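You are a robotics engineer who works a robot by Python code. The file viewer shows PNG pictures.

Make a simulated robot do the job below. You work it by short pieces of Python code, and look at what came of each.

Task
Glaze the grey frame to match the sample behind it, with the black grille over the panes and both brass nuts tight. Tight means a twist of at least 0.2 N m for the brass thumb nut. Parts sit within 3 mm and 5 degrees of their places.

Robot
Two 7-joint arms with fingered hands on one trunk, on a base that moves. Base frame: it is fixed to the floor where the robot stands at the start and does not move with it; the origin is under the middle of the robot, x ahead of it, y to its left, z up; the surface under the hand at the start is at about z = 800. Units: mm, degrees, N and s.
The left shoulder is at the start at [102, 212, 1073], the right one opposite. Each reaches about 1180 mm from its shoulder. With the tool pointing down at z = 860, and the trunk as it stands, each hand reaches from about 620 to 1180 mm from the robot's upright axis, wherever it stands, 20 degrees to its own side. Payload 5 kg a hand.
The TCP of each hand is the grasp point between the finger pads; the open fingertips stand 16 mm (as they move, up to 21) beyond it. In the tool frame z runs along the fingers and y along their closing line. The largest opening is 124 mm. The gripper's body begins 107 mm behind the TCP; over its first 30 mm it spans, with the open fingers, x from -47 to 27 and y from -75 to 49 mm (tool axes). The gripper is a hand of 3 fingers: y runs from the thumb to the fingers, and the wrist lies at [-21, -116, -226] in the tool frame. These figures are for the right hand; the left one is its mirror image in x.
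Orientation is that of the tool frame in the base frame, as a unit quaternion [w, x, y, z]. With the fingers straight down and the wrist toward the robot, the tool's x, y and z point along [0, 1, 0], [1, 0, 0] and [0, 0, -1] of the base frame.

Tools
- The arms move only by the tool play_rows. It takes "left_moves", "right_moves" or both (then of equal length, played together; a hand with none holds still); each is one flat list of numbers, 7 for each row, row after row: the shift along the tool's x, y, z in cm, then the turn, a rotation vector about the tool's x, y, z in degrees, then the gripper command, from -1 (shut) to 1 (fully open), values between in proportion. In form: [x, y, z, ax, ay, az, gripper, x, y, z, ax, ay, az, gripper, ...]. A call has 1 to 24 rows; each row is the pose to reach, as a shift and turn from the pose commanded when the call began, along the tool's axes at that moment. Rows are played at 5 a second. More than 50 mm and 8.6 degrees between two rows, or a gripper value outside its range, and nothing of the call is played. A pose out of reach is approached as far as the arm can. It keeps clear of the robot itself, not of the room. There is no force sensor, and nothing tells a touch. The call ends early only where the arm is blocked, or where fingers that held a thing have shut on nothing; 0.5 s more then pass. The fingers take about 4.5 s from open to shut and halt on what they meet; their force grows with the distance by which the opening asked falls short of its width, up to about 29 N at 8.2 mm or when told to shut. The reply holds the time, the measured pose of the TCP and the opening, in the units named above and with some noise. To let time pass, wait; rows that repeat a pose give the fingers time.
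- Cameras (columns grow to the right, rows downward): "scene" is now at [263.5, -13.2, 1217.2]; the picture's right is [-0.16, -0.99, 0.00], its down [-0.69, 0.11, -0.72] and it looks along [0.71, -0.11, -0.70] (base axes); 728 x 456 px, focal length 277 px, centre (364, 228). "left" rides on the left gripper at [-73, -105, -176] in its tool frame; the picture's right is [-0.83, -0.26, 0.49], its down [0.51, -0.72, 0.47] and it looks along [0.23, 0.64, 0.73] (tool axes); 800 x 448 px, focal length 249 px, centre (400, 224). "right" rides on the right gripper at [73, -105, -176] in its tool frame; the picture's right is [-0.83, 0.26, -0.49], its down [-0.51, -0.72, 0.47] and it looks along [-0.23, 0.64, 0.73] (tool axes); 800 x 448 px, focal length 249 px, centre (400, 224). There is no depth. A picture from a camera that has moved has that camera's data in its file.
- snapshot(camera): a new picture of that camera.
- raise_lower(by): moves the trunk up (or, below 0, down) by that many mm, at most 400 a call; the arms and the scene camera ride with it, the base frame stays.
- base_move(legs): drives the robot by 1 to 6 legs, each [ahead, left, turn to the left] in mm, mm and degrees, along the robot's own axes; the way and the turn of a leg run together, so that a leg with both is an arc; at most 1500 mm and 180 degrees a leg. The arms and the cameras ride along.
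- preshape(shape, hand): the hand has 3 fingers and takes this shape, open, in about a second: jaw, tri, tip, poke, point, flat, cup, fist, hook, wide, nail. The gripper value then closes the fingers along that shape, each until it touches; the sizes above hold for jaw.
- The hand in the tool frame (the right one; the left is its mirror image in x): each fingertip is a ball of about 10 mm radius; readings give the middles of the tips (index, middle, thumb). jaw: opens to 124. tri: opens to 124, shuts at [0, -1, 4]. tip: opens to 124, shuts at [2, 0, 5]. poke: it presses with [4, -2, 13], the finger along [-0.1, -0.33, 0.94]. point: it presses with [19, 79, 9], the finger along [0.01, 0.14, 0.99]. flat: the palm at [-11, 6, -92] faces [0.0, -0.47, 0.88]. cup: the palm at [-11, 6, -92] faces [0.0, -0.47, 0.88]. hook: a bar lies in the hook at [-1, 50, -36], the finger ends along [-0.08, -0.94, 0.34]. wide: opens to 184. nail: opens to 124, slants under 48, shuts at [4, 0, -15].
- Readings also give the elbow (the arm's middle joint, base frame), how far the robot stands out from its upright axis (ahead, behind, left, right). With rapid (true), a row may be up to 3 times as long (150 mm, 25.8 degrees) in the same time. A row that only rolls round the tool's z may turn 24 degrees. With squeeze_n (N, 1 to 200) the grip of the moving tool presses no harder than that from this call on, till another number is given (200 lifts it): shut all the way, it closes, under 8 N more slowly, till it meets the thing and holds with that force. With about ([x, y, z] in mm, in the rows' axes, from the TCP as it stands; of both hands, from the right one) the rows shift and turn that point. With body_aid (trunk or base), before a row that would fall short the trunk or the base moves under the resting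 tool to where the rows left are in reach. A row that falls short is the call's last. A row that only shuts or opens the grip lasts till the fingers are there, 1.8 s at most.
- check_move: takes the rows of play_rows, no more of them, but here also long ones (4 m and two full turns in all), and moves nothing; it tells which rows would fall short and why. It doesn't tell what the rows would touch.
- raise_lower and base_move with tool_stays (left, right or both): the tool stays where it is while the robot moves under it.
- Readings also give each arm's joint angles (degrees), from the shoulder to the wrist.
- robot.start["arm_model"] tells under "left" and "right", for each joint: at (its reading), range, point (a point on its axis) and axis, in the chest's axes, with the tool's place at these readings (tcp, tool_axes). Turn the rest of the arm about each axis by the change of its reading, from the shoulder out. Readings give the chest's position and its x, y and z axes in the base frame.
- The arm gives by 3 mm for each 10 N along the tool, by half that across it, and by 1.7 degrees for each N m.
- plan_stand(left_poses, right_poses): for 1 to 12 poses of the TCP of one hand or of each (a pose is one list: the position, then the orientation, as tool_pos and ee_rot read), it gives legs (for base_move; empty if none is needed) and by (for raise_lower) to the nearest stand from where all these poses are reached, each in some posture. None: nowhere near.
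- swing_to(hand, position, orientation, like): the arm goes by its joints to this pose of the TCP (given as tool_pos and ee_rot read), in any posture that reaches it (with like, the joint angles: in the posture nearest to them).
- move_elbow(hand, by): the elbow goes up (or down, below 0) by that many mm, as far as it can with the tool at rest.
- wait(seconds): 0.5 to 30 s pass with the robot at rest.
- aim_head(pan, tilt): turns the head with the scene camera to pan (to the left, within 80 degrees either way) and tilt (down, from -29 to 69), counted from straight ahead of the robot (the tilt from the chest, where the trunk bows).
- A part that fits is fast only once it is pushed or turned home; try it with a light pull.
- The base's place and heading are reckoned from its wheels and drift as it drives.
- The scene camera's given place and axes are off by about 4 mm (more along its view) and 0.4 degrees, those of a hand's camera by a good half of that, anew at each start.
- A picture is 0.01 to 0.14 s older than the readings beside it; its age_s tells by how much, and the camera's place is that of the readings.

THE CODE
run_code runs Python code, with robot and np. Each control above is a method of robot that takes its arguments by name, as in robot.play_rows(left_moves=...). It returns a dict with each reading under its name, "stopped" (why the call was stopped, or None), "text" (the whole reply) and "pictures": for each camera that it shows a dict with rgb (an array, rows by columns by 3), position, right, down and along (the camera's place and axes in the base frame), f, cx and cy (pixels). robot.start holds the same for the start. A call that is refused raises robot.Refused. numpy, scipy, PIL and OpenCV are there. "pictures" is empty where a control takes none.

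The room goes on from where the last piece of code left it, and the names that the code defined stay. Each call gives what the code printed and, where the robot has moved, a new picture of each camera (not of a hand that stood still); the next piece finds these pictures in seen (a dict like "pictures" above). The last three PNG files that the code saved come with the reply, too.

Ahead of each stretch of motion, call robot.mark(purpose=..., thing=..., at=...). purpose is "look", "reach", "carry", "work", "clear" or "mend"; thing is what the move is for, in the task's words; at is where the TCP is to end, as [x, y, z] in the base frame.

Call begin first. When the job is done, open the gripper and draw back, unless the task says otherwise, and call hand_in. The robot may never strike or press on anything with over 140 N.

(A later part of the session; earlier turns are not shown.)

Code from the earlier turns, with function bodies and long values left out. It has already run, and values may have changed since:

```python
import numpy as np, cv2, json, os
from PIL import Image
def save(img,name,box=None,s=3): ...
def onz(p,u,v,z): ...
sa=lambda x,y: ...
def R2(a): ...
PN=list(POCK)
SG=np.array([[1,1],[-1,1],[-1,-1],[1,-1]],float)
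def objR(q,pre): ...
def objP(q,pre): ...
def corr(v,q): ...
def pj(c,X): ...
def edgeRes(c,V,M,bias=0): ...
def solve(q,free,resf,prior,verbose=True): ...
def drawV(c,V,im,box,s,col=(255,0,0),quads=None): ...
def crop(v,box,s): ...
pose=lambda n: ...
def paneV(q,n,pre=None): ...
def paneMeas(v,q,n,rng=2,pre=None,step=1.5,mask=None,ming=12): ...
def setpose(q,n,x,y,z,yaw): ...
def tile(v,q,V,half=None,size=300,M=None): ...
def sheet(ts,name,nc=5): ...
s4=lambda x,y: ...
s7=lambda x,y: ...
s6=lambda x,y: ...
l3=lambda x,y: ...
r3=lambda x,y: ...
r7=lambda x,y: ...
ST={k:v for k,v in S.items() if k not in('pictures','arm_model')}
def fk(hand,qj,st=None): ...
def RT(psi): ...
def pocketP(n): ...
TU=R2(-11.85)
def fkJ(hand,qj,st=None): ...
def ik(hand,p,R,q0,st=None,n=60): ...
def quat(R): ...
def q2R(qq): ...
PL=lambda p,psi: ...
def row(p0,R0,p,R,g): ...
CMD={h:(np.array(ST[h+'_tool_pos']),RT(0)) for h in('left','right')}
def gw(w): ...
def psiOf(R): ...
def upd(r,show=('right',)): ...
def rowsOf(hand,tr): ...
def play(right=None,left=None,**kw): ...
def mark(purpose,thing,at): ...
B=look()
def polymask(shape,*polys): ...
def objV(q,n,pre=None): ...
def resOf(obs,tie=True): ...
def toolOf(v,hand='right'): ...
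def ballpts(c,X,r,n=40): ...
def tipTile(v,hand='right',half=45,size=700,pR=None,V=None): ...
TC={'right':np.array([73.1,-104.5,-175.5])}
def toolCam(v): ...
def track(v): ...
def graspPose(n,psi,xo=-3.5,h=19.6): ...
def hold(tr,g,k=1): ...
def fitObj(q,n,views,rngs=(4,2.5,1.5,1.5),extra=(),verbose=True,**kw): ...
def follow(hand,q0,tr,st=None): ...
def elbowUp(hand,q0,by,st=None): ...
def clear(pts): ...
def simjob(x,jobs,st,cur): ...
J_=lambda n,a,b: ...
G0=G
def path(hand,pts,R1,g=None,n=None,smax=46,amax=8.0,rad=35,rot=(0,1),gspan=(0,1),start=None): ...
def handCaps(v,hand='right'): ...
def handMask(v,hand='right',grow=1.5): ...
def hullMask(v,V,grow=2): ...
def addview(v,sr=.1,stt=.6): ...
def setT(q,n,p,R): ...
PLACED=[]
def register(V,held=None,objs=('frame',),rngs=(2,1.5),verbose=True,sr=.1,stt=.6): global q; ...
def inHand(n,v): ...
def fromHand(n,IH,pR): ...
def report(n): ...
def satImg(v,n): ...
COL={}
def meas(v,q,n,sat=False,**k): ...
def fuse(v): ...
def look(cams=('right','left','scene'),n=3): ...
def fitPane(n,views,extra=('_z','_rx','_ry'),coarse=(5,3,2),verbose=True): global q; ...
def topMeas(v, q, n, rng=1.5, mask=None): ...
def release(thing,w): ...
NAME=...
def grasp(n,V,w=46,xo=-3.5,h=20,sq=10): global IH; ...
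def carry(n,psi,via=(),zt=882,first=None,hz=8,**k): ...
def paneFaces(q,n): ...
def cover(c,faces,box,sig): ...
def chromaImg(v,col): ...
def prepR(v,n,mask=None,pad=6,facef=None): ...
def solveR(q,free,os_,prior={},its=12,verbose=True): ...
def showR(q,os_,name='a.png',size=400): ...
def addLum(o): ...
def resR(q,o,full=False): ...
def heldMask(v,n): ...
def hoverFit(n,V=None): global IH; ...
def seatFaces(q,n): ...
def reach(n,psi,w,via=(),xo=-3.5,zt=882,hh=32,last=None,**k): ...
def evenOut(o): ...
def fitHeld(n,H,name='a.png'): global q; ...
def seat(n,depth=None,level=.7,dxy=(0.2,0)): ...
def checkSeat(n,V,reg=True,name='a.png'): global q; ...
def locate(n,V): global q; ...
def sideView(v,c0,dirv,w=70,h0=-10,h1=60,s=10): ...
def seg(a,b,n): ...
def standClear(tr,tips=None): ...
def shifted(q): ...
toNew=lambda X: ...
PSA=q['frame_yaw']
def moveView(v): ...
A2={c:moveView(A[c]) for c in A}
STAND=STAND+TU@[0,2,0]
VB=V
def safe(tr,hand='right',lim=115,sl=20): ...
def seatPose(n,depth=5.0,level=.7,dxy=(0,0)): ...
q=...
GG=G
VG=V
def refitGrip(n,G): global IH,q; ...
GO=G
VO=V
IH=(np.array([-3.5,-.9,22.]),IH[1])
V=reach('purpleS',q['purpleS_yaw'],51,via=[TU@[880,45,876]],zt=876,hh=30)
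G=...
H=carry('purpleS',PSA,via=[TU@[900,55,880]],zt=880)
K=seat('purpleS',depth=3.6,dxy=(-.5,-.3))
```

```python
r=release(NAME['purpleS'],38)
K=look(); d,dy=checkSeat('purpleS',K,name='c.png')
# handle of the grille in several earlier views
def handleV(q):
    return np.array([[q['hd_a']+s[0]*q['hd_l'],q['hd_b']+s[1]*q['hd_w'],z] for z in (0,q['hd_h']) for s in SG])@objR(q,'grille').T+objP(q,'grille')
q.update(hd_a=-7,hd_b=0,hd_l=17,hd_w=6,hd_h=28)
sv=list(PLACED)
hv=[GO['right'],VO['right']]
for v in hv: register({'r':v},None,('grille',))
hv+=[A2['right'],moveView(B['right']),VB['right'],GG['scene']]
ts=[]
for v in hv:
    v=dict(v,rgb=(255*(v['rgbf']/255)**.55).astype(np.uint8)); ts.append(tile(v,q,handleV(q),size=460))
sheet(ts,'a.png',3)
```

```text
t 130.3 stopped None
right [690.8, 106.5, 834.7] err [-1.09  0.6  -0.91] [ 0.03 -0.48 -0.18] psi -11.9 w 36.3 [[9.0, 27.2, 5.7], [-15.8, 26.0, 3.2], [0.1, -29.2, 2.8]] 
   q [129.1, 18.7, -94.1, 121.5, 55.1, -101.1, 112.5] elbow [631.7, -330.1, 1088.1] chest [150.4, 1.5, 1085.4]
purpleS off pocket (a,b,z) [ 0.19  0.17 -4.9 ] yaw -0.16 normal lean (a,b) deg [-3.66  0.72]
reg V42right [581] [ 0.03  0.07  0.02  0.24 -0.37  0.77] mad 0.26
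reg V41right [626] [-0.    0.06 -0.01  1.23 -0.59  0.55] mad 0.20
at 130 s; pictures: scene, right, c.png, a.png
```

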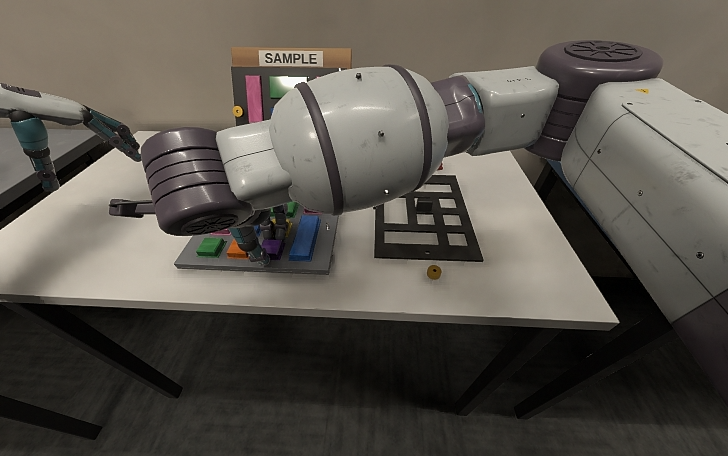

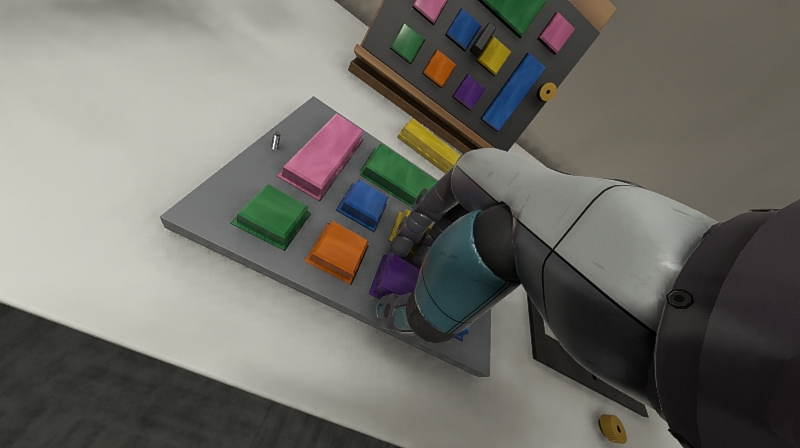

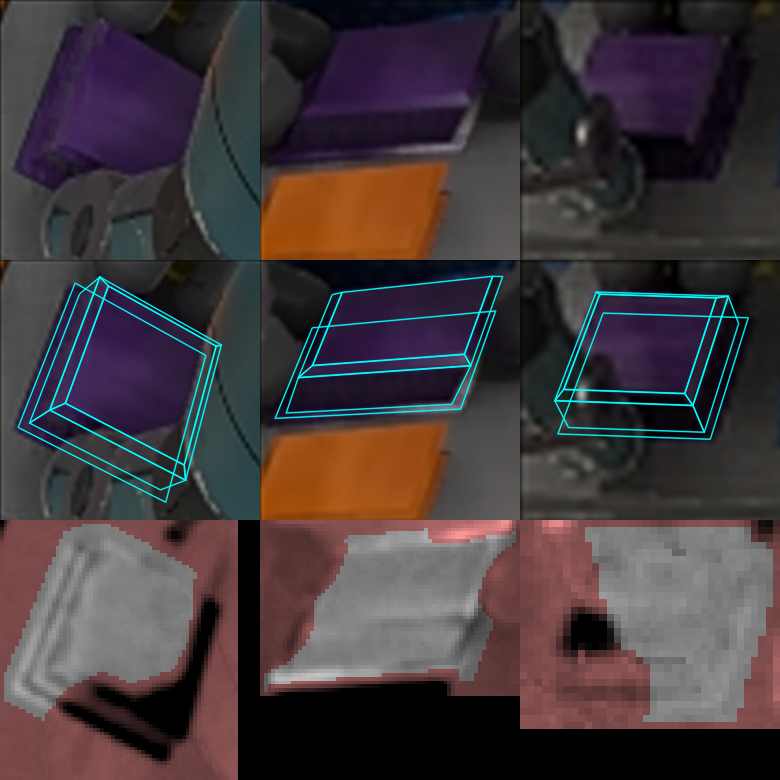

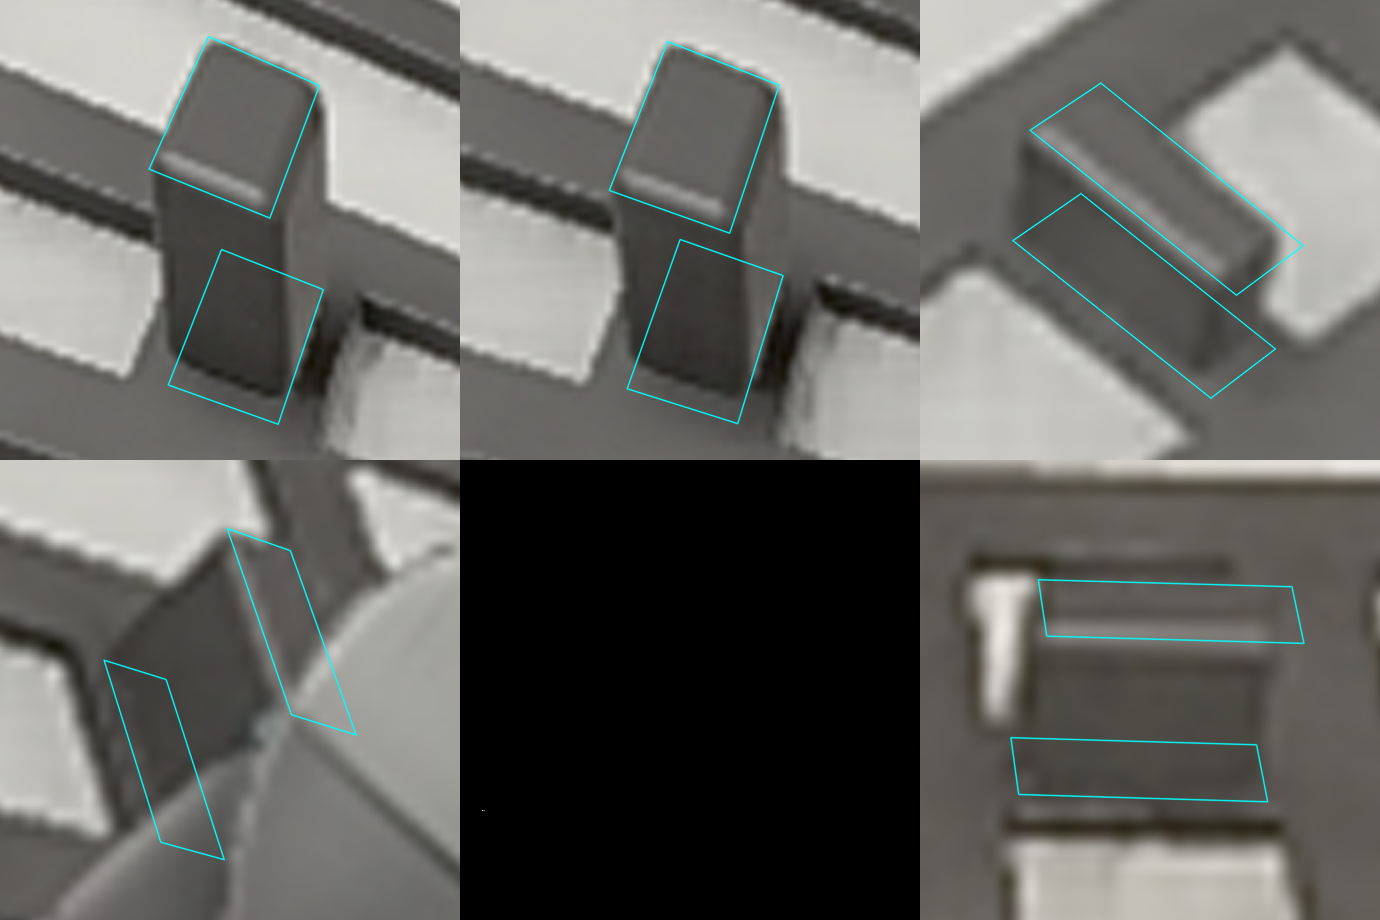

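```python
q.update(hd_a=-5,hd_l=16,hd_h=27.5)
NS=20
def nutFaces(q,n):
    R=objR(q,n);p=objP(q,n); a=np.linspace(0,2*np.pi,NS,endpoint=False); k=1.008
    ring=lambda r,z:np.c_[r*k*np.cos(a),r*k*np.sin(a),0*a+z]@R.T+p
    side=lambda a,b:[np.array([a[e],a[(e+1)%NS],b[(e+1)%NS],b[e]]) for e in range(NS)]
    return side(ring(q['n_rc'],0),ring(q['n_rc'],q['n_h1']))+side(ring(q['n_r'],q['n_h1']),ring(q['n_r'],q['n_h']))+[ring(q['n_r'],q['n_h']),ring(q['n_rh'],q['n_h'])]
q.update(n_r=13,n_rc=7,n_h1=5.5,n_h=16,n_rh=3.2)
for n in('nut1','nut2'): COL[n]=np.array([135,100,30.])
X=onz(corr(GG['right'],q),491.5,384.5,817); setT(q,'nut2',[X[0],X[1],q['tz']],np.eye(3))
X=onz(corr(H['right'],q),603.5,428,817); setT(q,'nut1',[X[0],X[1],q['tz']],np.eye(3)); print(objP(q,'nut1'),objP(q,'nut2'))
register({'r':GG['right']},None,('grille',)); register({'r':VG['right']},None,('grille',))
for it in range(2):
    os_=[addLum(prepR(v,n,None,4,nutFaces)) for v,n in ((GG['right'],'nut2'),(VG['right'],'nut2'),(GG['scene'],'nut2'),(H['right'],'nut1'),(moveView(G0['right']),'nut1'),(A2['right'],'nut1'),(GG['scene'],'nut1'))]
    q=solveR(q,['nut1_x','nut1_y','nut2_x','nut2_y','n_r','n_h1','n_h','n_rh','n_rc'],os_,{'n_rc':(7,.5)},its=6)
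showR(q,os_,'a.png',230)
def camArm(hand,x):
    p,R,pts=fk(hand,x); c=p+R@TC[hand]; a,b=pts[5],pts[4]; d=b-a; s=np.clip((c-a)@d/(d@d),0,1); return round(float(np.linalg.norm(c-a-s*d))),round(float(s),2)
print('hidden case',camArm('right',[109.3, 51.3, -58.4, 69.6, 111.3, -108.5, -94.0]),'ok case',camArm('right',[119.9, 38.4, -75.3, 60.9, 106.2, -69.1, -46.7]))
gpsi=q['grille_yaw']-90
def handlePose(h=28.3):
    R=RT(q['grille_yaw']-90); return objP(q,'grille')+objR(q,'grille')@[-4.6,0,h]-R@[3.6,-.5,0],R
hp,hR=handlePose(); fp=objP(q,'frame')+[0,0,60]
for by in (0,80,120):
    x=elbowUp('left',ST['left_joint angles'],by) if by else np.array(ST['left_joint angles'])
    t1=path('left',[[hp[0],hp[1],905],hp+[0,0,30]],hR); t2=path('left',[hp+[0,0,70],fp],PSA-90,start=t1[-1]); o=follow('left',x,t1+t2)
    print(by,len(t1),len(t2),clear([a[1] for a in o]),max(a[2] for a in o),o[len(t1)-1][0].round(),o[-1][0].round(),camArm('left',o[-1][0]))
```

```text
[ 601.79 -182.13  800.95] [1023.59 -525.91  800.95]
reg V32right [104] [-0.03  0.01 -0.06 -0.19  0.78  0.37] mad 0.11
reg V31right [147] [ 0.   -0.02  0.01 -1.3   0.2   0.83] mad 0.11
nut1_x=601.51±0.04, nut1_y=-187.29±0.04, nut2_x=1023.50±0.04, nut2_y=-526.04±0.05, n_r=12.01±0.03, n_h1=4.11±0.08, n_h=15.07±0.04, n_rh=2.82±0.05, n_rc=8.25±0.12 rms 0.62
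nut1_x=601.58±0.04, nut1_y=-187.84±0.04, nut2_x=1023.61±0.04, nut2_y=-526.21±0.05, n_r=11.93±0.03, n_h1=3.80±0.09, n_h=14.76±0.04, n_rh=2.83±0.05, n_rc=8.12±0.18 rms 0.49
hidden case (31, 0.34) ok case (88, 0.2)
0 20 15 85.25870563236566 0.04119645984355147 [ 102.    3.  -62.  102.   31. -104.   61.] [ 95.  37. -40. 101.  97. -97. -45.] (63, 0.29)
80 20 15 190.55889417294338 0.04634398234554599 [116.   8. -77. 102.  45. -94.  74.] [108.  45. -60. 101. 108. -84. -48.] (73, 0.26)
120 20 15 264.5557119847201 0.046650153002865076 [126.  10. -87. 102.  53. -87.  80.] [116.  48. -72. 101. 113. -77. -51.] (78, 0.25)
at 130 s; pictures: a.png
```

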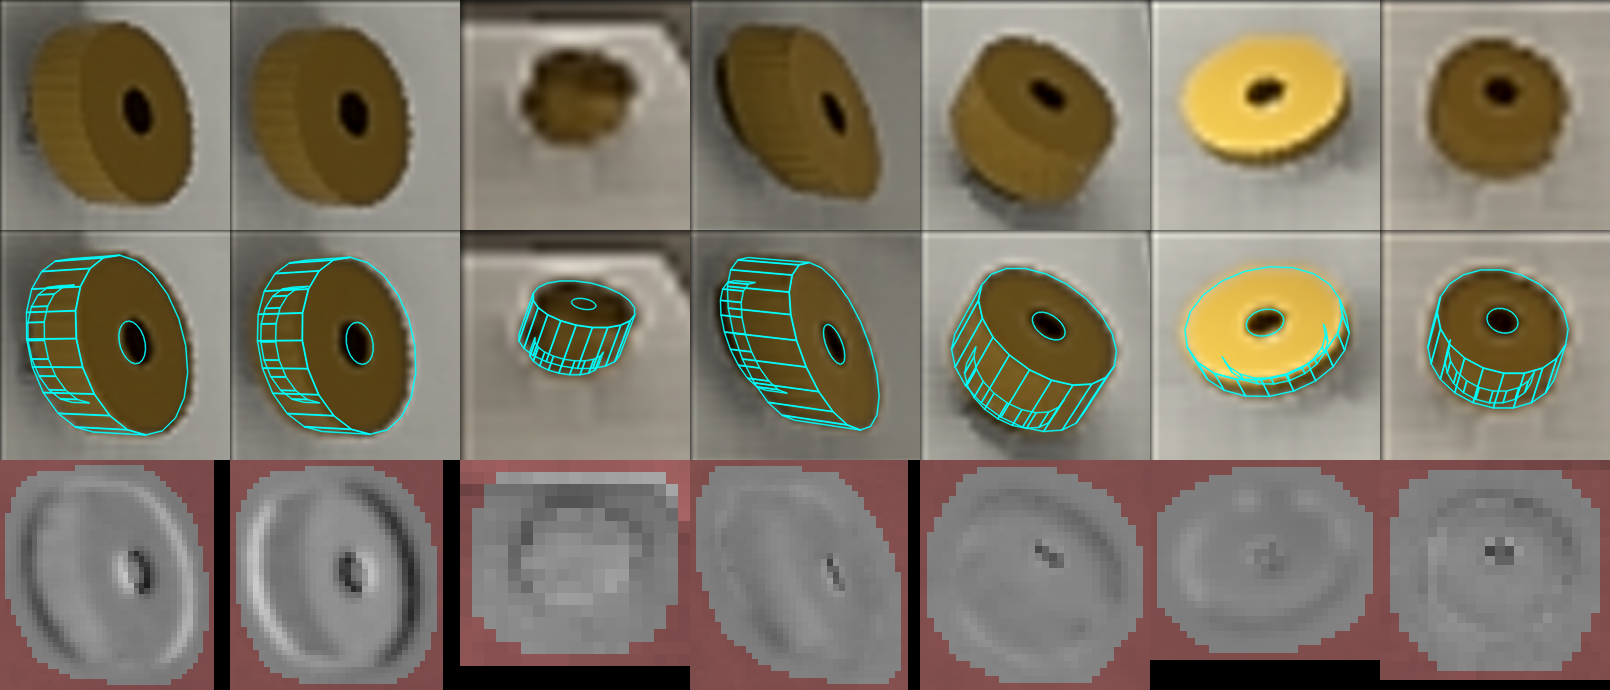

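```python
q.update(n_r=12,n_rc=8,n_h1=4,n_h=15,n_rh=2.85)
NAME.update(nut1='brass nut',nut2='brass nut')
NC=np.array([-3.8,1.0,0])
def nutPose(n,psi,h=18.3):
    R=RT(psi); return objP(q,n)+[0,0,h]-R@NC,R
gp,gR=nutPose('nut2',20); p0=CMD['right'][0]
mark('reach','brass nut',gp)
play(safe(path('right',[[p0[0],p0[1],878],[gp[0],gp[1],878],gp+[0,0,28]],gR,gw(38),rot=(.08,.95))))
V=look()
K={c:V[c] for c in('left','scene')}
checkSeat('purpleS',K,name='c.png')
for n in PN: checkSeat(n,K,False,None)
def locateNut(n,V):
    global q
    old=objP(q,n)
    for it in range(2):
        os_=[addLum(prepR(V['right'],n,V['right'].get('thumb',handMask(V['right'],grow=1)),5-it,nutFaces))]
        q=solveR(q,[n+'_x',n+'_y'],os_,verbose=False,its=6)
    print(n,objP(q,n),'moved',objP(q,n)-old,'track',track(V['right'])); showR(q,os_,'b.png',260)
locateNut('nut2',V)
save(V['left']['rgb'],'a.png',(470,0,745,200),5)
```

```text
stand clearance 117.0
rows 21 elbow clearance 262 ik err 0.0 [124.  54. -85.  58.  99. -56. -20.]
t 134.9 stopped None
right [1021.9, -523.8, 848.2] err [ 0.53 -0.82  0.95] [-0.01 -0.41 -0.21] psi 19.8 w 38.2 [[9.5, 28.4, 4.6], [-15.8, 28.8, 5.1], [0.0, -30.0, 2.6]] 
   q [125.1, 54.4, -86.6, 58.7, 99.4, -55.3, -19.0] elbow [478.4, -578.1, 1065.7] chest [151.0, 1.4, 1084.5]
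purpleS off pocket (a,b,z) [-0.53 -0.31 -5.76] yaw -0.59 normal lean (a,b) deg [-0.64  1.65]
pinkL off pocket (a,b,z) [-0.25  0.32 -5.95] yaw 0.03 normal lean (a,b) deg [-0.13  1.28]
greenL off pocket (a,b,z) [ 0.05  0.47 -5.94] yaw 0.01 normal lean (a,b) deg [ 0.11 -0.08]
pinkS off pocket (a,b,z) [ 0.16  0.31 -5.72] yaw 0.40 normal lean (a,b) deg [-0.63  1.16]
blueS off pocket (a,b,z) [ 0.45  0.06 -6.  ] yaw 0.07 normal lean (a,b) deg [0.05 0.86]
yellowS off pocket (a,b,z) [ 0.42  0.21 -5.93] yaw -0.09 normal lean (a,b) deg [-0.37  0.57]
blueL off pocket (a,b,z) [ 0.11  0.61 -5.97] yaw 0.04 normal lean (a,b) deg [-0.09  0.63]
greenS off pocket (a,b,z) [-0.41  0.22 -6.08] yaw -0.20 normal lean (a,b) deg [0.23 0.79]
orangeS off pocket (a,b,z) [-0.57  0.29 -5.96] yaw 0.12 normal lean (a,b) deg [-0.27  1.24]
purpleS off pocket (a,b,z) [-0.53 -0.31 -5.76] yaw -0.59 normal lean (a,b) deg [-0.64  1.65]
nut2 [1024.25 -527.12  800.95] moved [ 0.64 -0.92  0.  ] track (array([ 0.43, -0.45,  0.96]), array([ 0.03, -0.39, -0.19]))
at 135 s; pictures: scene, right, c.png, b.png, a.png
```

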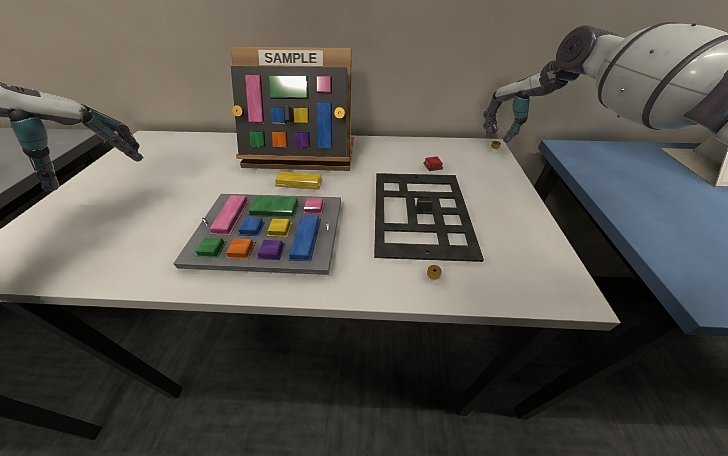

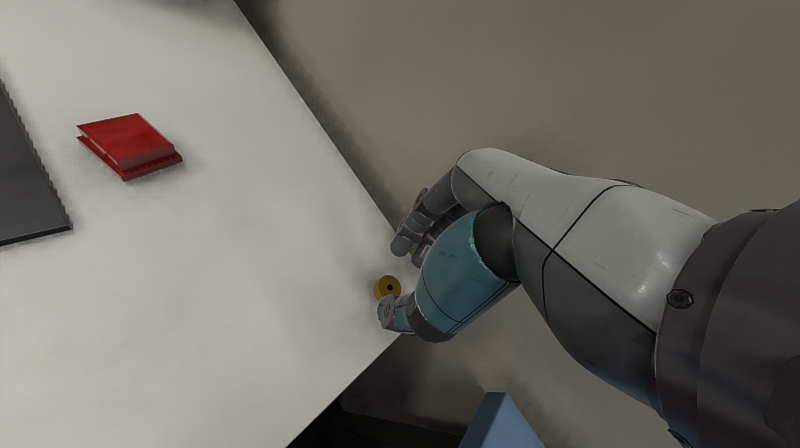

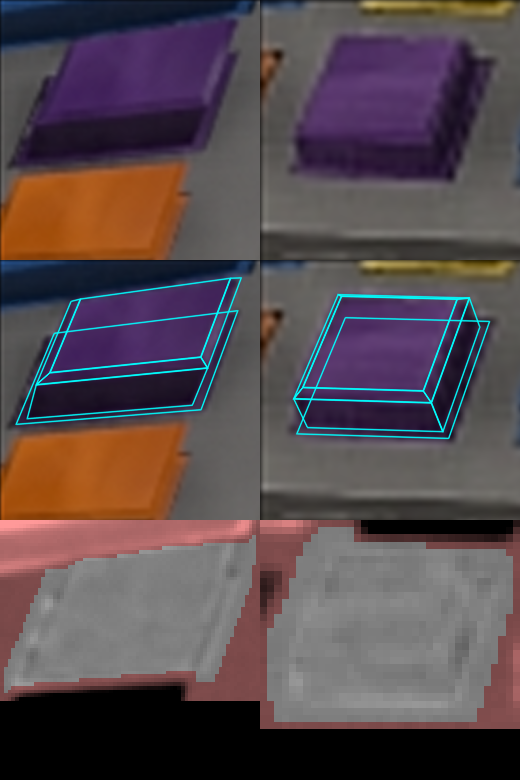

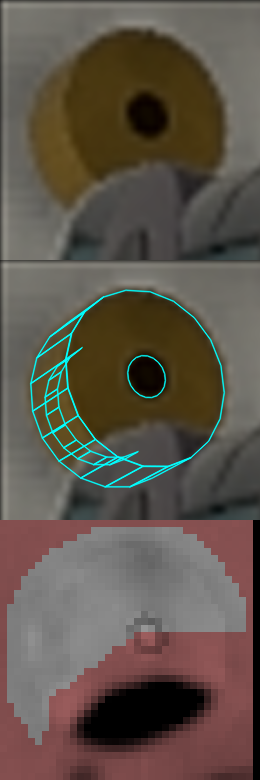

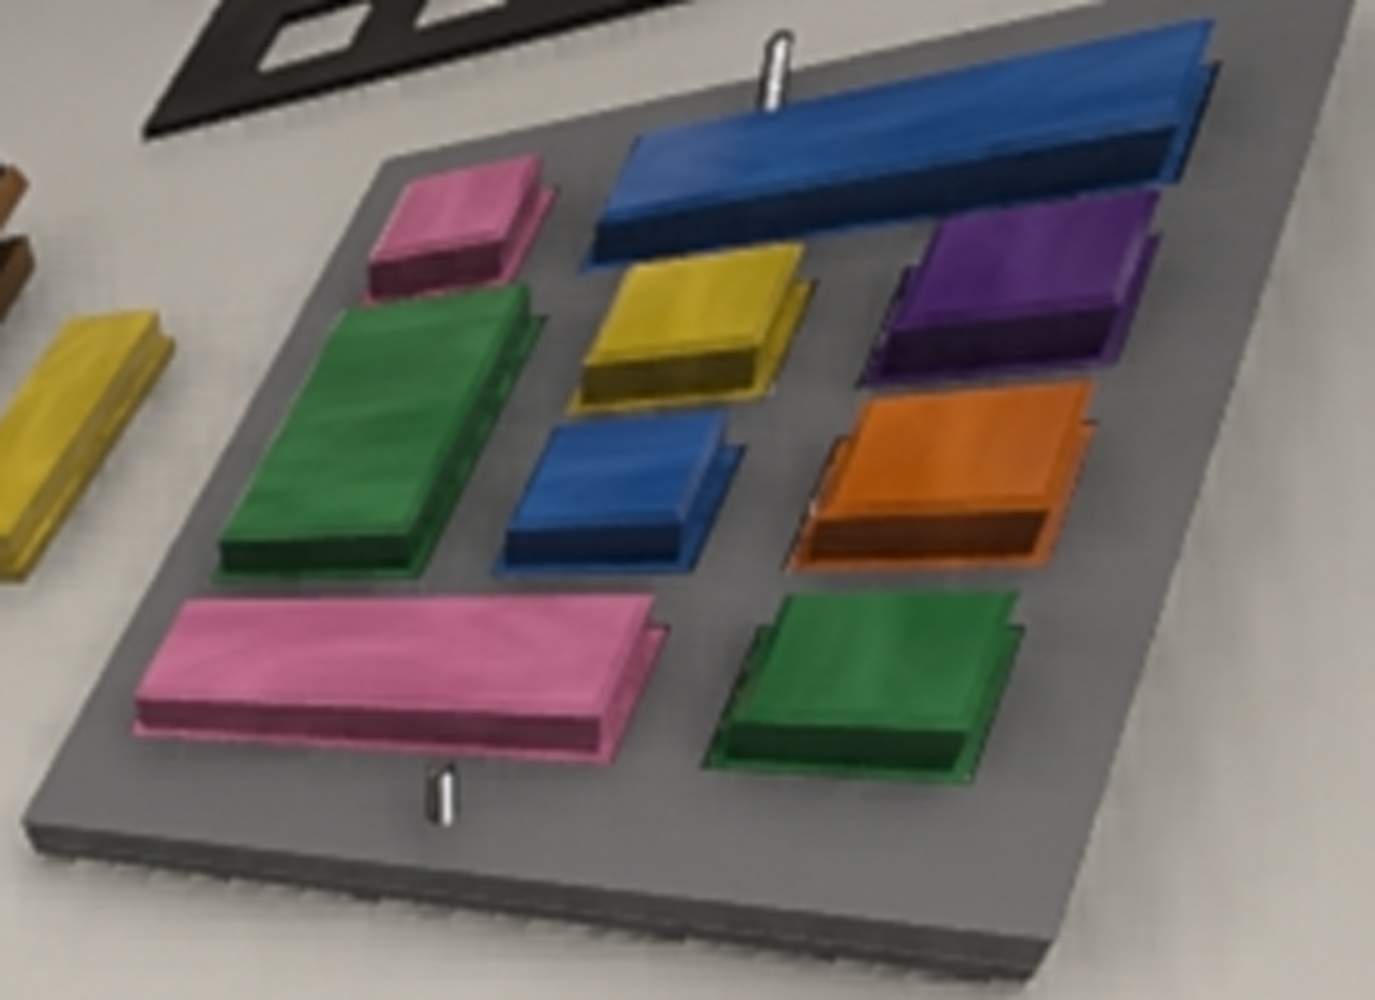

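```python
KALL=V
THN=polymask((448,800),[(448,200),(800,200),(800,448),(410,345),(380,333),(376,310),(381,292),(387,284),(397,281),(405,282),(413,278),(418,258),(440,222)])
def graspNut(n,V,h=17.6,sq=10):
    global IH,q
    gp,gR=nutPose(n,psiOf(CMD['right'][1]),h); gp=gp-.7*track(V['right'])[0]
    play(path('right',[gp],gR,gw(33),n=4))
    assert np.linalg.norm(np.array(ST['right_tool_pos'])-gp)<3.5
    play([(gp,gR,-1)],squeeze_n=sq)
    G=look(('right','scene')); IH=inHand(n,G['right']); print('in hand',IH[0])
    sheet([tipTile(G['scene'],pR=toolCam(G['right']),size=600,half=25),tipTile(G['right'],half=45,pR=toolCam(G['right']),size=600)],'a.png',2)
    return G
GN=graspNut('nut2',V)
```

```text
t 136.2 stopped None
right [1021.0, -524.3, 817.4] err [-0.71 -0.72 -0.48] [ 0.06 -0.32 -0.21] psi 19.8 w 31.3 [[8.7, 25.9, 4.5], [-14.8, 26.3, 4.9], [0.7, -27.4, 3.5]] 
   q [122.5, 54.3, -86.0, 58.5, 99.2, -53.4, -19.6] elbow [478.0, -576.7, 1051.6] chest [151.0, 1.5, 1084.5]
t 138.0 stopped None
right [1020.9, -524.2, 817.3] err [-0.81 -0.62 -0.58] [ 0.06 -0.32 -0.21] psi 19.8 w 16.0 [[8.8, 14.1, 4.8], [-16.2, 17.8, 5.1], [-0.4, -19.3, 3.0]] 
   q [122.5, 54.3, -86.0, 58.5, 99.2, -53.4, -19.6] elbow [478.0, -576.7, 1051.6] chest [151.0, 1.5, 1084.5]
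in hand [-4.    1.66 16.38]
at 138 s; pictures: scene, right, a.png
```

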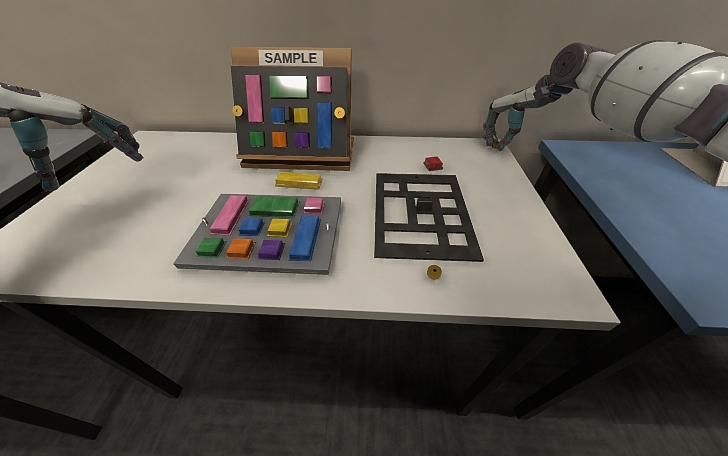

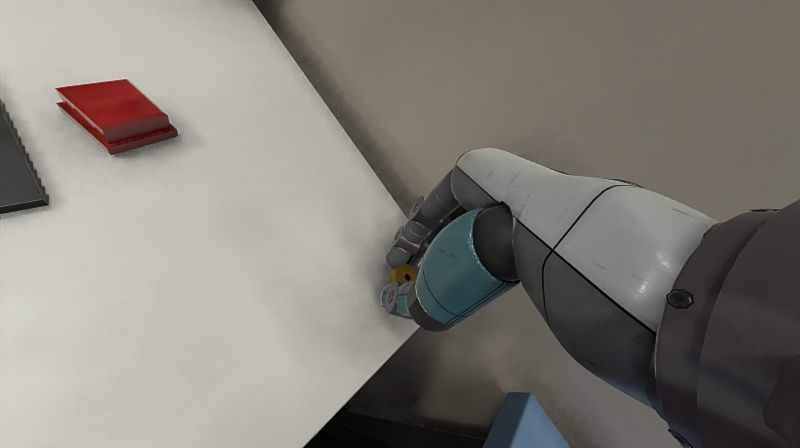

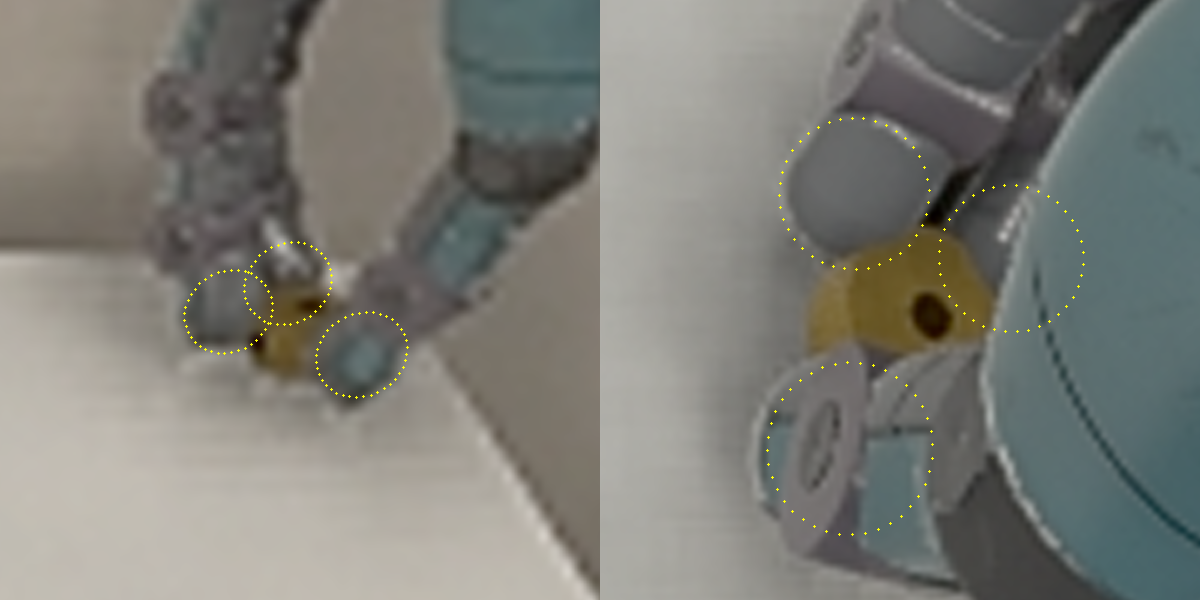

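```python
IHN=IH
hp,hR=handlePose()
mark('reach','black grille',hp)
r=upd(robot.move_elbow(hand='left',by=110),('left',))
CMD['left']=(CMD['left'][0]+[-1.0,-.5,.9],CMD['left'][1])
tr=path('left',[[hp[0],hp[1]+40,890],hp+[0,0,28]],hR,gw(32),gspan=(0,.7))
play(left=safe(tr,'left'))
VL=look(('left','scene')); print(track(VL['left']))
v=VL['left']; v['mask']=handMask(v,'left',3)|hullMask(v,handleV(q),3)
qq,obs=fitObj(dict(q),'grille',[v],(3,1.5,1.5),('_z',)); print(objP(qq,'grille')-objP(q,'grille'),qq['grille_yaw']-q['grille_yaw'])
sheet([tipTile(VL['scene'],'left',size=600,half=35,V=handleV(q)),tipTile(v,'left',half=70,pR=toolCam(v),size=600,V=handleV(qq))],'a.png',2)
```

```text
t 139.9 stopped None
left [880.7, 438.8, 915.2] err [ 0.7 -1.7 -0.3] [-0.11 -0.04  0.24] psi -49.8 w 123.7 [[-8.8, 70.5, 3.5], [15.4, 70.9, 4.7], [0.5, -71.3, 1.3]] 
   q [117.7, 65.2, -69.0, 83.3, 104.9, -71.0, -34.2] elbow [399.4, 631.8, 1051.9] chest [150.0, 0.3, 1086.0]
rows 19 elbow clearance 243 ik err 0.0 [123.  10. -84. 102.  51. -89.  79.]
t 144.1 stopped None
left [781.1, -227.8, 862.4] err [ 5.41 -1.05  1.12] [ 0.07 -0.09  0.46] psi -11.0 w 29.6 [[-8.3, 25.4, 5.0], [15.8, 25.6, 5.3], [0.6, -27.5, 3.4]] 
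   q [123.4, 9.5, -84.5, 101.1, 51.0, -88.7, 78.9] elbow [644.1, 256.9, 1047.5] chest [151.7, -0.4, 1085.4]
(array([ 5.26, -1.05,  1.  ]), array([ 0.1 , -0.17,  0.42]))
grille_x=776.946±0.03, grille_y=-219.044±0.03, grille_yaw=78.483±0.02, grille_z=805.092±0.08
[('V54left', 518, 0.16)]
[ 0.11 -0.43  0.12] -0.018361049367285887
at 144 s; pictures: scene, left, a.png
```

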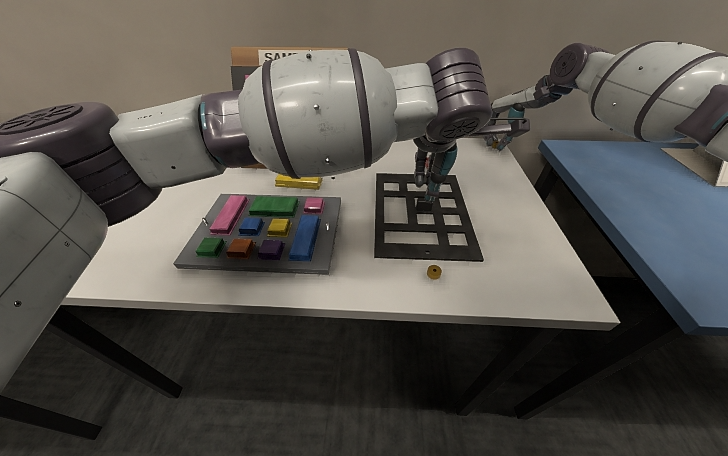

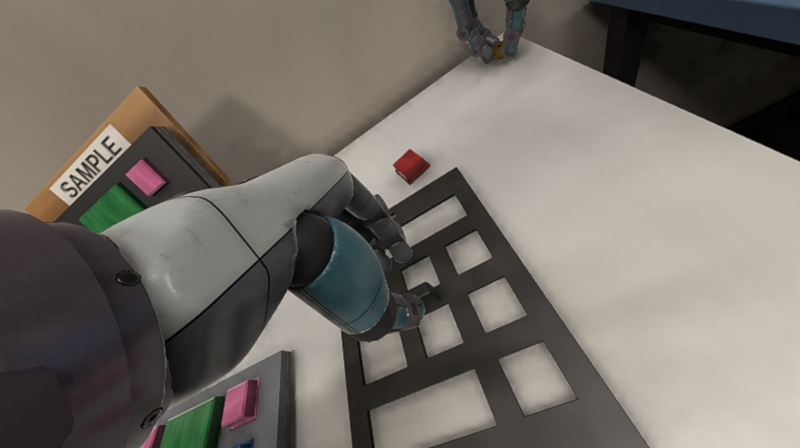

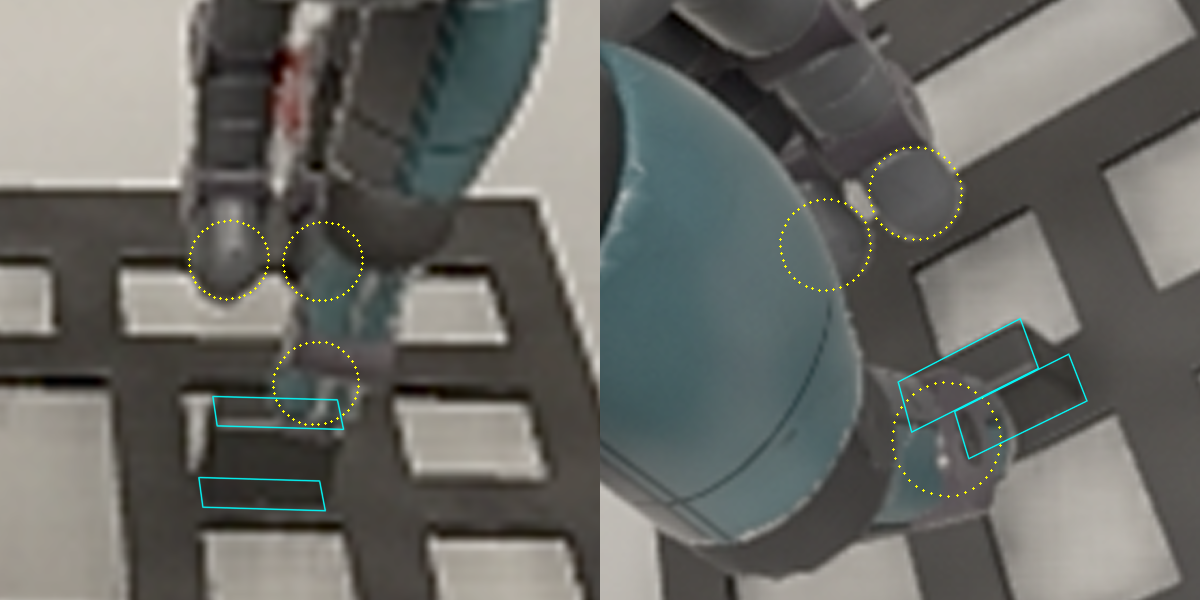

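```python
q=qq
CMD['left']=(toolCam(VL['left'])[0],R2(.36)@CMD['left'][1])
q.update(hd_a=-4.5,hd_l=15)
hp,hR=handlePose(27.6)
r=play(left=path('left',[hp+[0,0,16],hp],hR,gw(24),n=4))
assert np.linalg.norm(np.array(ST['left_tool_pos'])-hp)<2.8
r=play(left=[(hp,hR,-1)],squeeze_n=25)
GL=look(('left','scene')); print(track(GL['left']))
v=GL['left']; v['mask']=handMask(v,'left',3)|hullMask(v,handleV(q),3)
old=objP(q,'grille'); q,obs=fitObj(q,'grille',[v],(3,1.5,1.5),('_z','_rx','_ry')); print(objP(q,'grille')-old)
IG=inHand('grille',v); print(IG)
sheet([tipTile(GL['scene'],'left',size=600,half=35,V=handleV(q)),tipTile(v,'left',half=55,pR=toolCam(v),size=600,V=handleV(q))],'a.png',2)
```

```text
t 145.2 stopped None
left [775.5, -228.0, 831.9] err [-0.3  -0.82 -0.79] [-0.03 -0.32  0.07] psi -11.4 w 25.6 [[-7.4, 22.1, 5.5], [14.8, 20.6, 5.1], [0.6, -22.3, 3.1]] 
   q [121.7, 9.8, -86.5, 101.9, 48.9, -87.0, 80.0] elbow [642.8, 260.7, 1032.5] chest [151.4, 1.0, 1085.5]
t 146.9 stopped None
left [775.6, -227.7, 831.5] err [-0.2  -0.52 -1.19] [-0.03 -0.32  0.07] psi -11.4 w 9.6 [[-7.6, 11.9, 4.6], [15.6, 12.4, 4.8], [-0.8, -16.0, 3.2]] 
   q [121.7, 9.8, -86.6, 101.9, 48.9, -87.1, 80.0] elbow [642.8, 260.7, 1032.5] chest [151.4, 1.0, 1085.5]
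(array([-0.14, -0.4 , -0.92]), array([-0.06, -0.32,  0.05]))
grille_x=776.006±0.03, grille_y=-219.690±0.03, grille_yaw=78.617±0.02, grille_z=804.838±0.07, grille_rx=-0.134±0.05, grille_ry=0.015±0.06
[('V55left', 541, 0.18)]
[-0.94 -0.65 -0.25]
(array([ 7.8 , -1.38, 26.93]), array([[ 1., -0.,  0.],
       [-0., -1.,  0.],
       [ 0., -0., -1.]]))
at 147 s; pictures: scene, left, a.png
```

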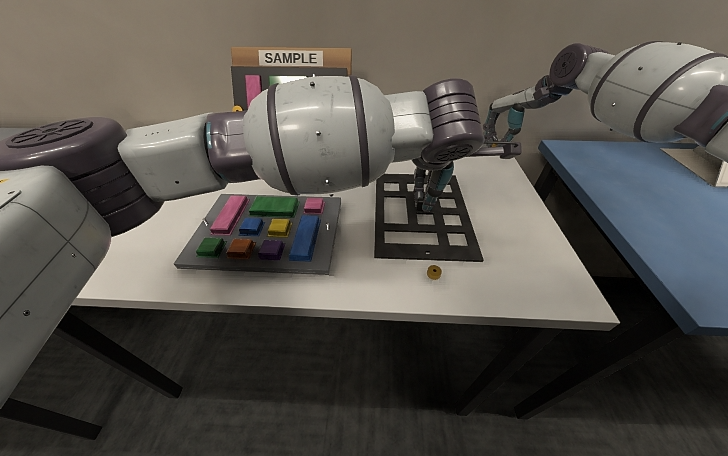

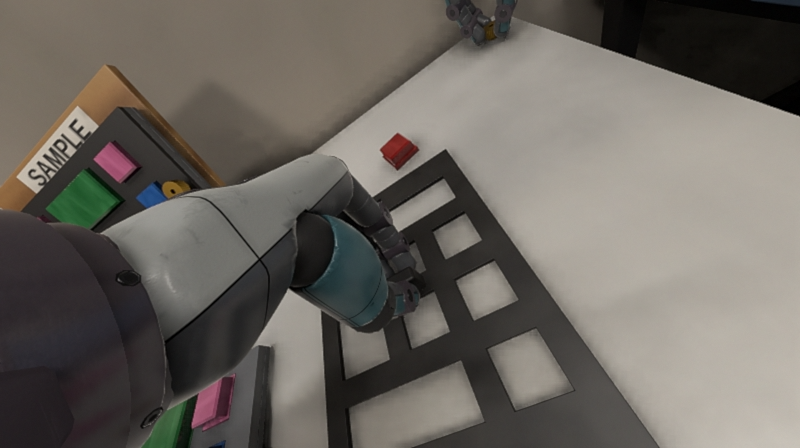

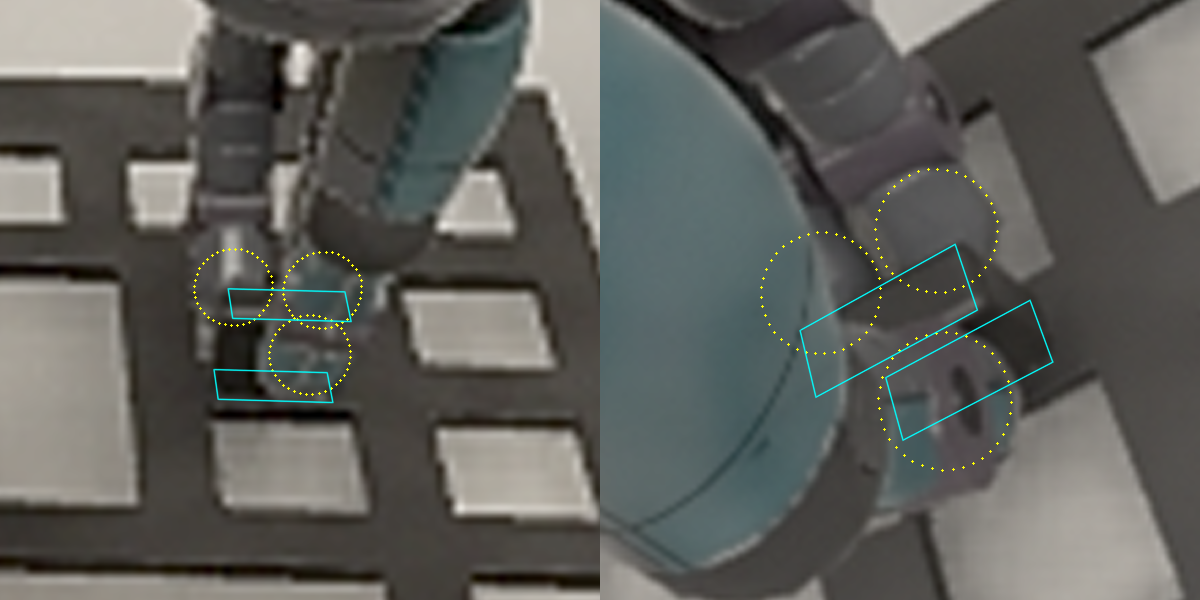

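```python
def grilleFit(V,cams=('left',),rngs=(4,2.5,1.5,1.5)):
    global q
    for c in cams:
        v=V[c]; v['mask']=handMask(v,'left',3)|handMask(v,'right',3)|hullMask(v,handleV(q),3)
    q,obs=fitObj(q,'grille',[V[c] for c in cams],rngs,('_z','_rx','_ry')); return obs
RG=objR(q,'frame')@IG[1].T; endG=objP(q,'frame')+[0,0,4]-RG@IG[0]
mark('carry','black grille',endG)
r=play(left=path('left',[CMD['left'][0]+[-4,6,55]],CMD['left'][1],n=5))
GL=look(('left','scene')); fromHand('grille',IG,toolCam(GL['left']))
obs=grilleFit(GL); IG=inHand('grille',GL['left']); print(IG[0])
im=crop(GL['left'],(300,100,720,448),3); drawV(corr(GL['left'],q),objV(q,'grille'),im,np.array([300,100]),3,(0,255,255),range(0,20,2)); Image.fromarray(im).save('a.png')
```

```text
t 148.2 stopped None
left [772.0, -221.8, 887.4] err [ 0.2  -0.62 -0.29] [-0.03 -0.32  0.07] psi -11.4 w 9.0 [[-7.6, 11.9, 4.6], [15.6, 12.4, 4.8], [-0.8, -16.0, 3.2]] 
   q [125.0, 10.3, -83.3, 102.9, 53.0, -89.8, 78.7] elbow [645.4, 264.0, 1063.2] chest [151.5, 0.8, 1085.8]
grille_x=772.190±0.03, grille_y=-214.070±0.03, grille_yaw=78.835±0.02, grille_z=860.148±0.07, grille_rx=0.320±0.05, grille_ry=1.094±0.06
[('V56left', 534, 0.22)]
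[ 7.44 -1.52 27.28]
at 148 s; pictures: scene, left, a.png
```

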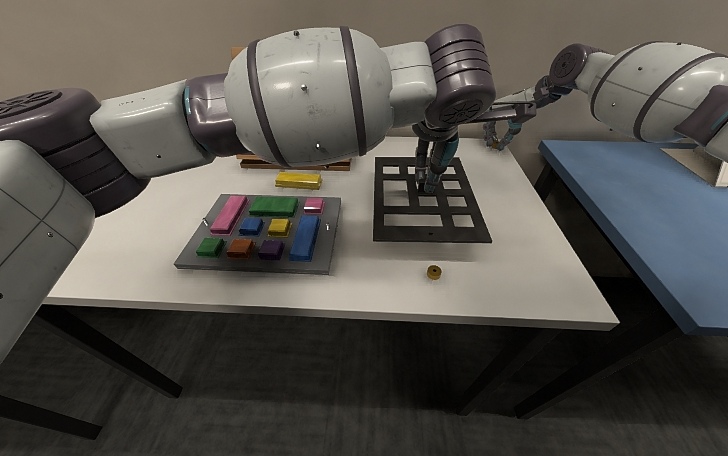

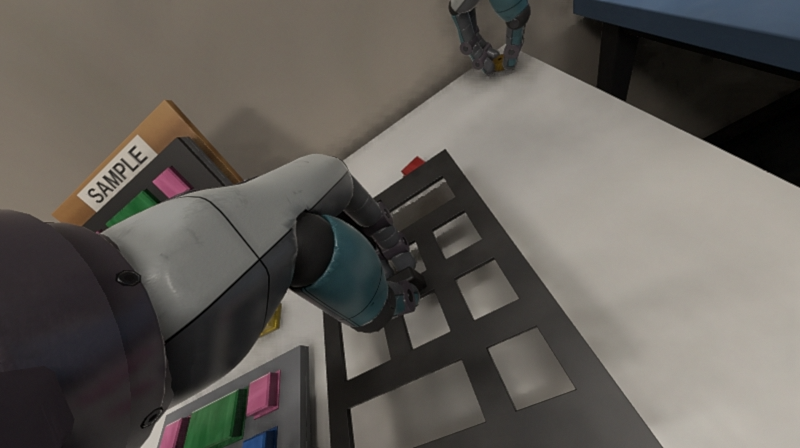

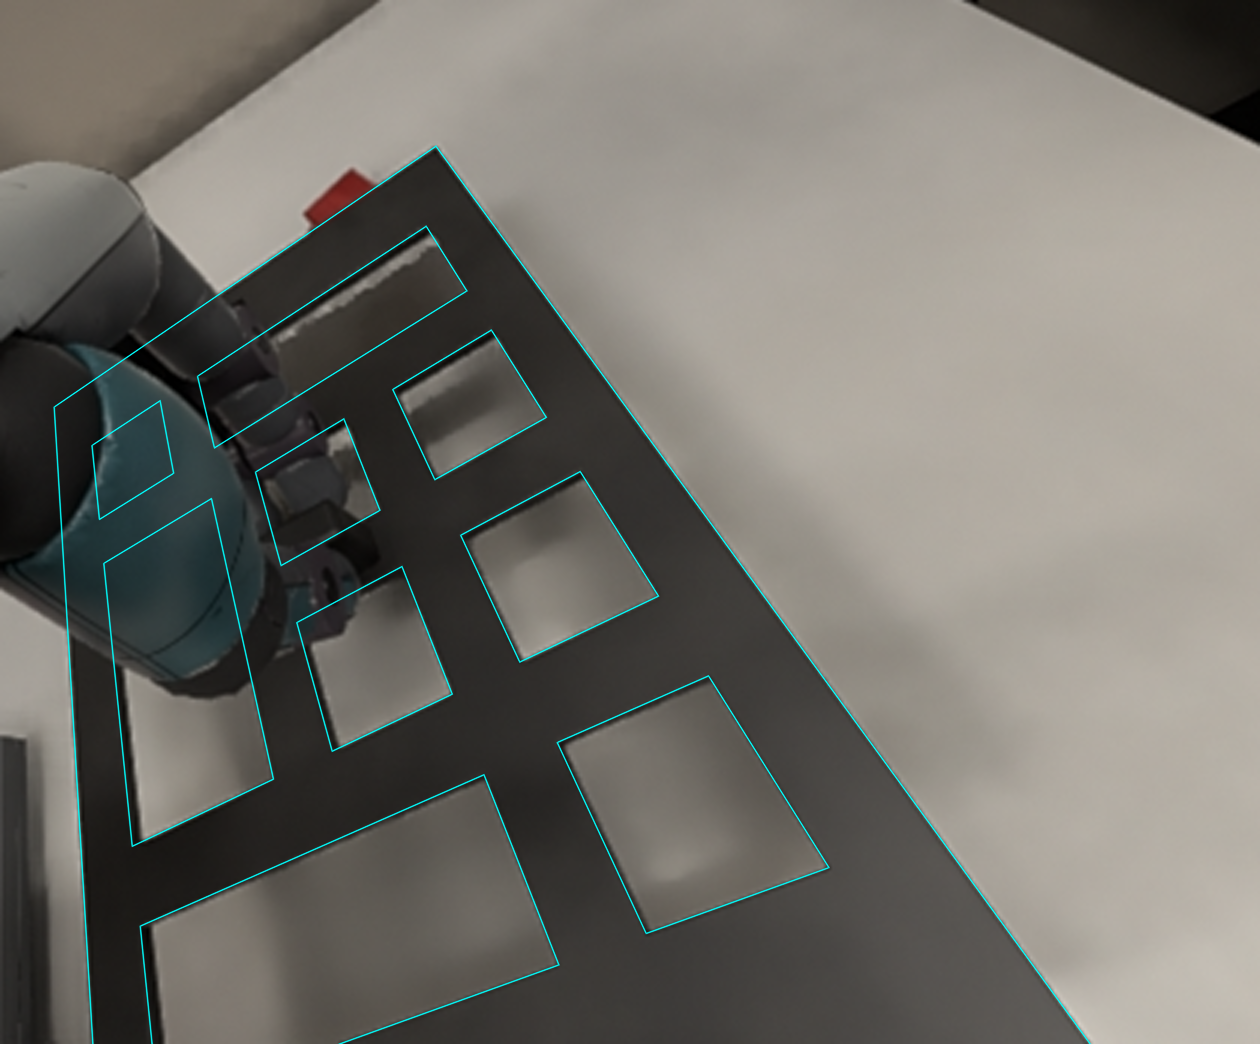

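```python
RG=objR(q,'frame')@IG[1].T; hovG=objP(q,'frame')+[0,0,29.5]-RG@IG[0]
p0=CMD['right'][0]; waitP=TU@[810,45,866]
trR=path('right',[[p0[0],p0[1],866],waitP],68,rot=(.1,1),n=17)
trL=path('left',[[hovG[0],hovG[1],888],hovG],RG,rot=(0,.93),n=17,rad=20)
print(len(trR),len(trL))
per=np.vstack([seg([s[0]*104,s[1]*142,-2],[t[0]*104,t[1]*142,-2],30) for s,t in zip(SG,np.roll(SG,1,0))])
dS=[];dH=[]
for (p,R,g),(p2,R2_,g2) in zip(trL,trR):
    Pw=(per@IG[1].T+IG[0])@R.T+p
    dS.append(np.linalg.norm(Pw[:,None]-STAND[None,::3],axis=2).min()); dH.append(np.linalg.norm(Pw-p2,axis=1).min())
print(np.round(dS),np.round(dH)); assert min(dS)>25 and min(dH)>78 and len(trR)==len(trL)
safe(trR); safe(trL,'left')
mark('carry','black grille',endG)
r=play(trR,trL)
HG=look()
```

```text
17 17
[ 72.  68.  63.  58.  53.  50.  49.  50.  54.  61.  72.  86. 102. 121. 130. 131. 131.] [229. 235. 246. 241. 231. 224. 218. 208. 195. 180. 163. 145. 126. 108. 100.  91.  88.]
stand clearance 119.0
rows 17 elbow clearance 253 ik err 0.0 [125.  53. -86. 106. 100. -57. -17.]
Traceback (most recent call last):
  File "code77", line 13, in <module>
    safe(trR); safe(trL,'left')
    ~~~~^^^^^
  File "code55", line 8, in safe
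    return _safe(tr,hand,lim)
  File "code31", line 7, in safe
    assert t.startswith('every row'),t
           ~~~~~~~~~~~~^^^^^^^^^^^^^
AssertionError: right hand would fall short: row 15, 16, 17 (row 15: the arm would meet the other arm; short by 8.0 mm and 1.0 degrees; the last pose is in reach with the trunk moved by -100.0 mm; with body_aid the robot looks for a place from which the rows are in reach)
right fingertips at the last pose, as now bent (base frame): [[798.0, -107.0, 861.0], [823.0, -112.0, 861.0], [795.0, -139.0, 862.0]]
at 148 s; pictures: scene
```

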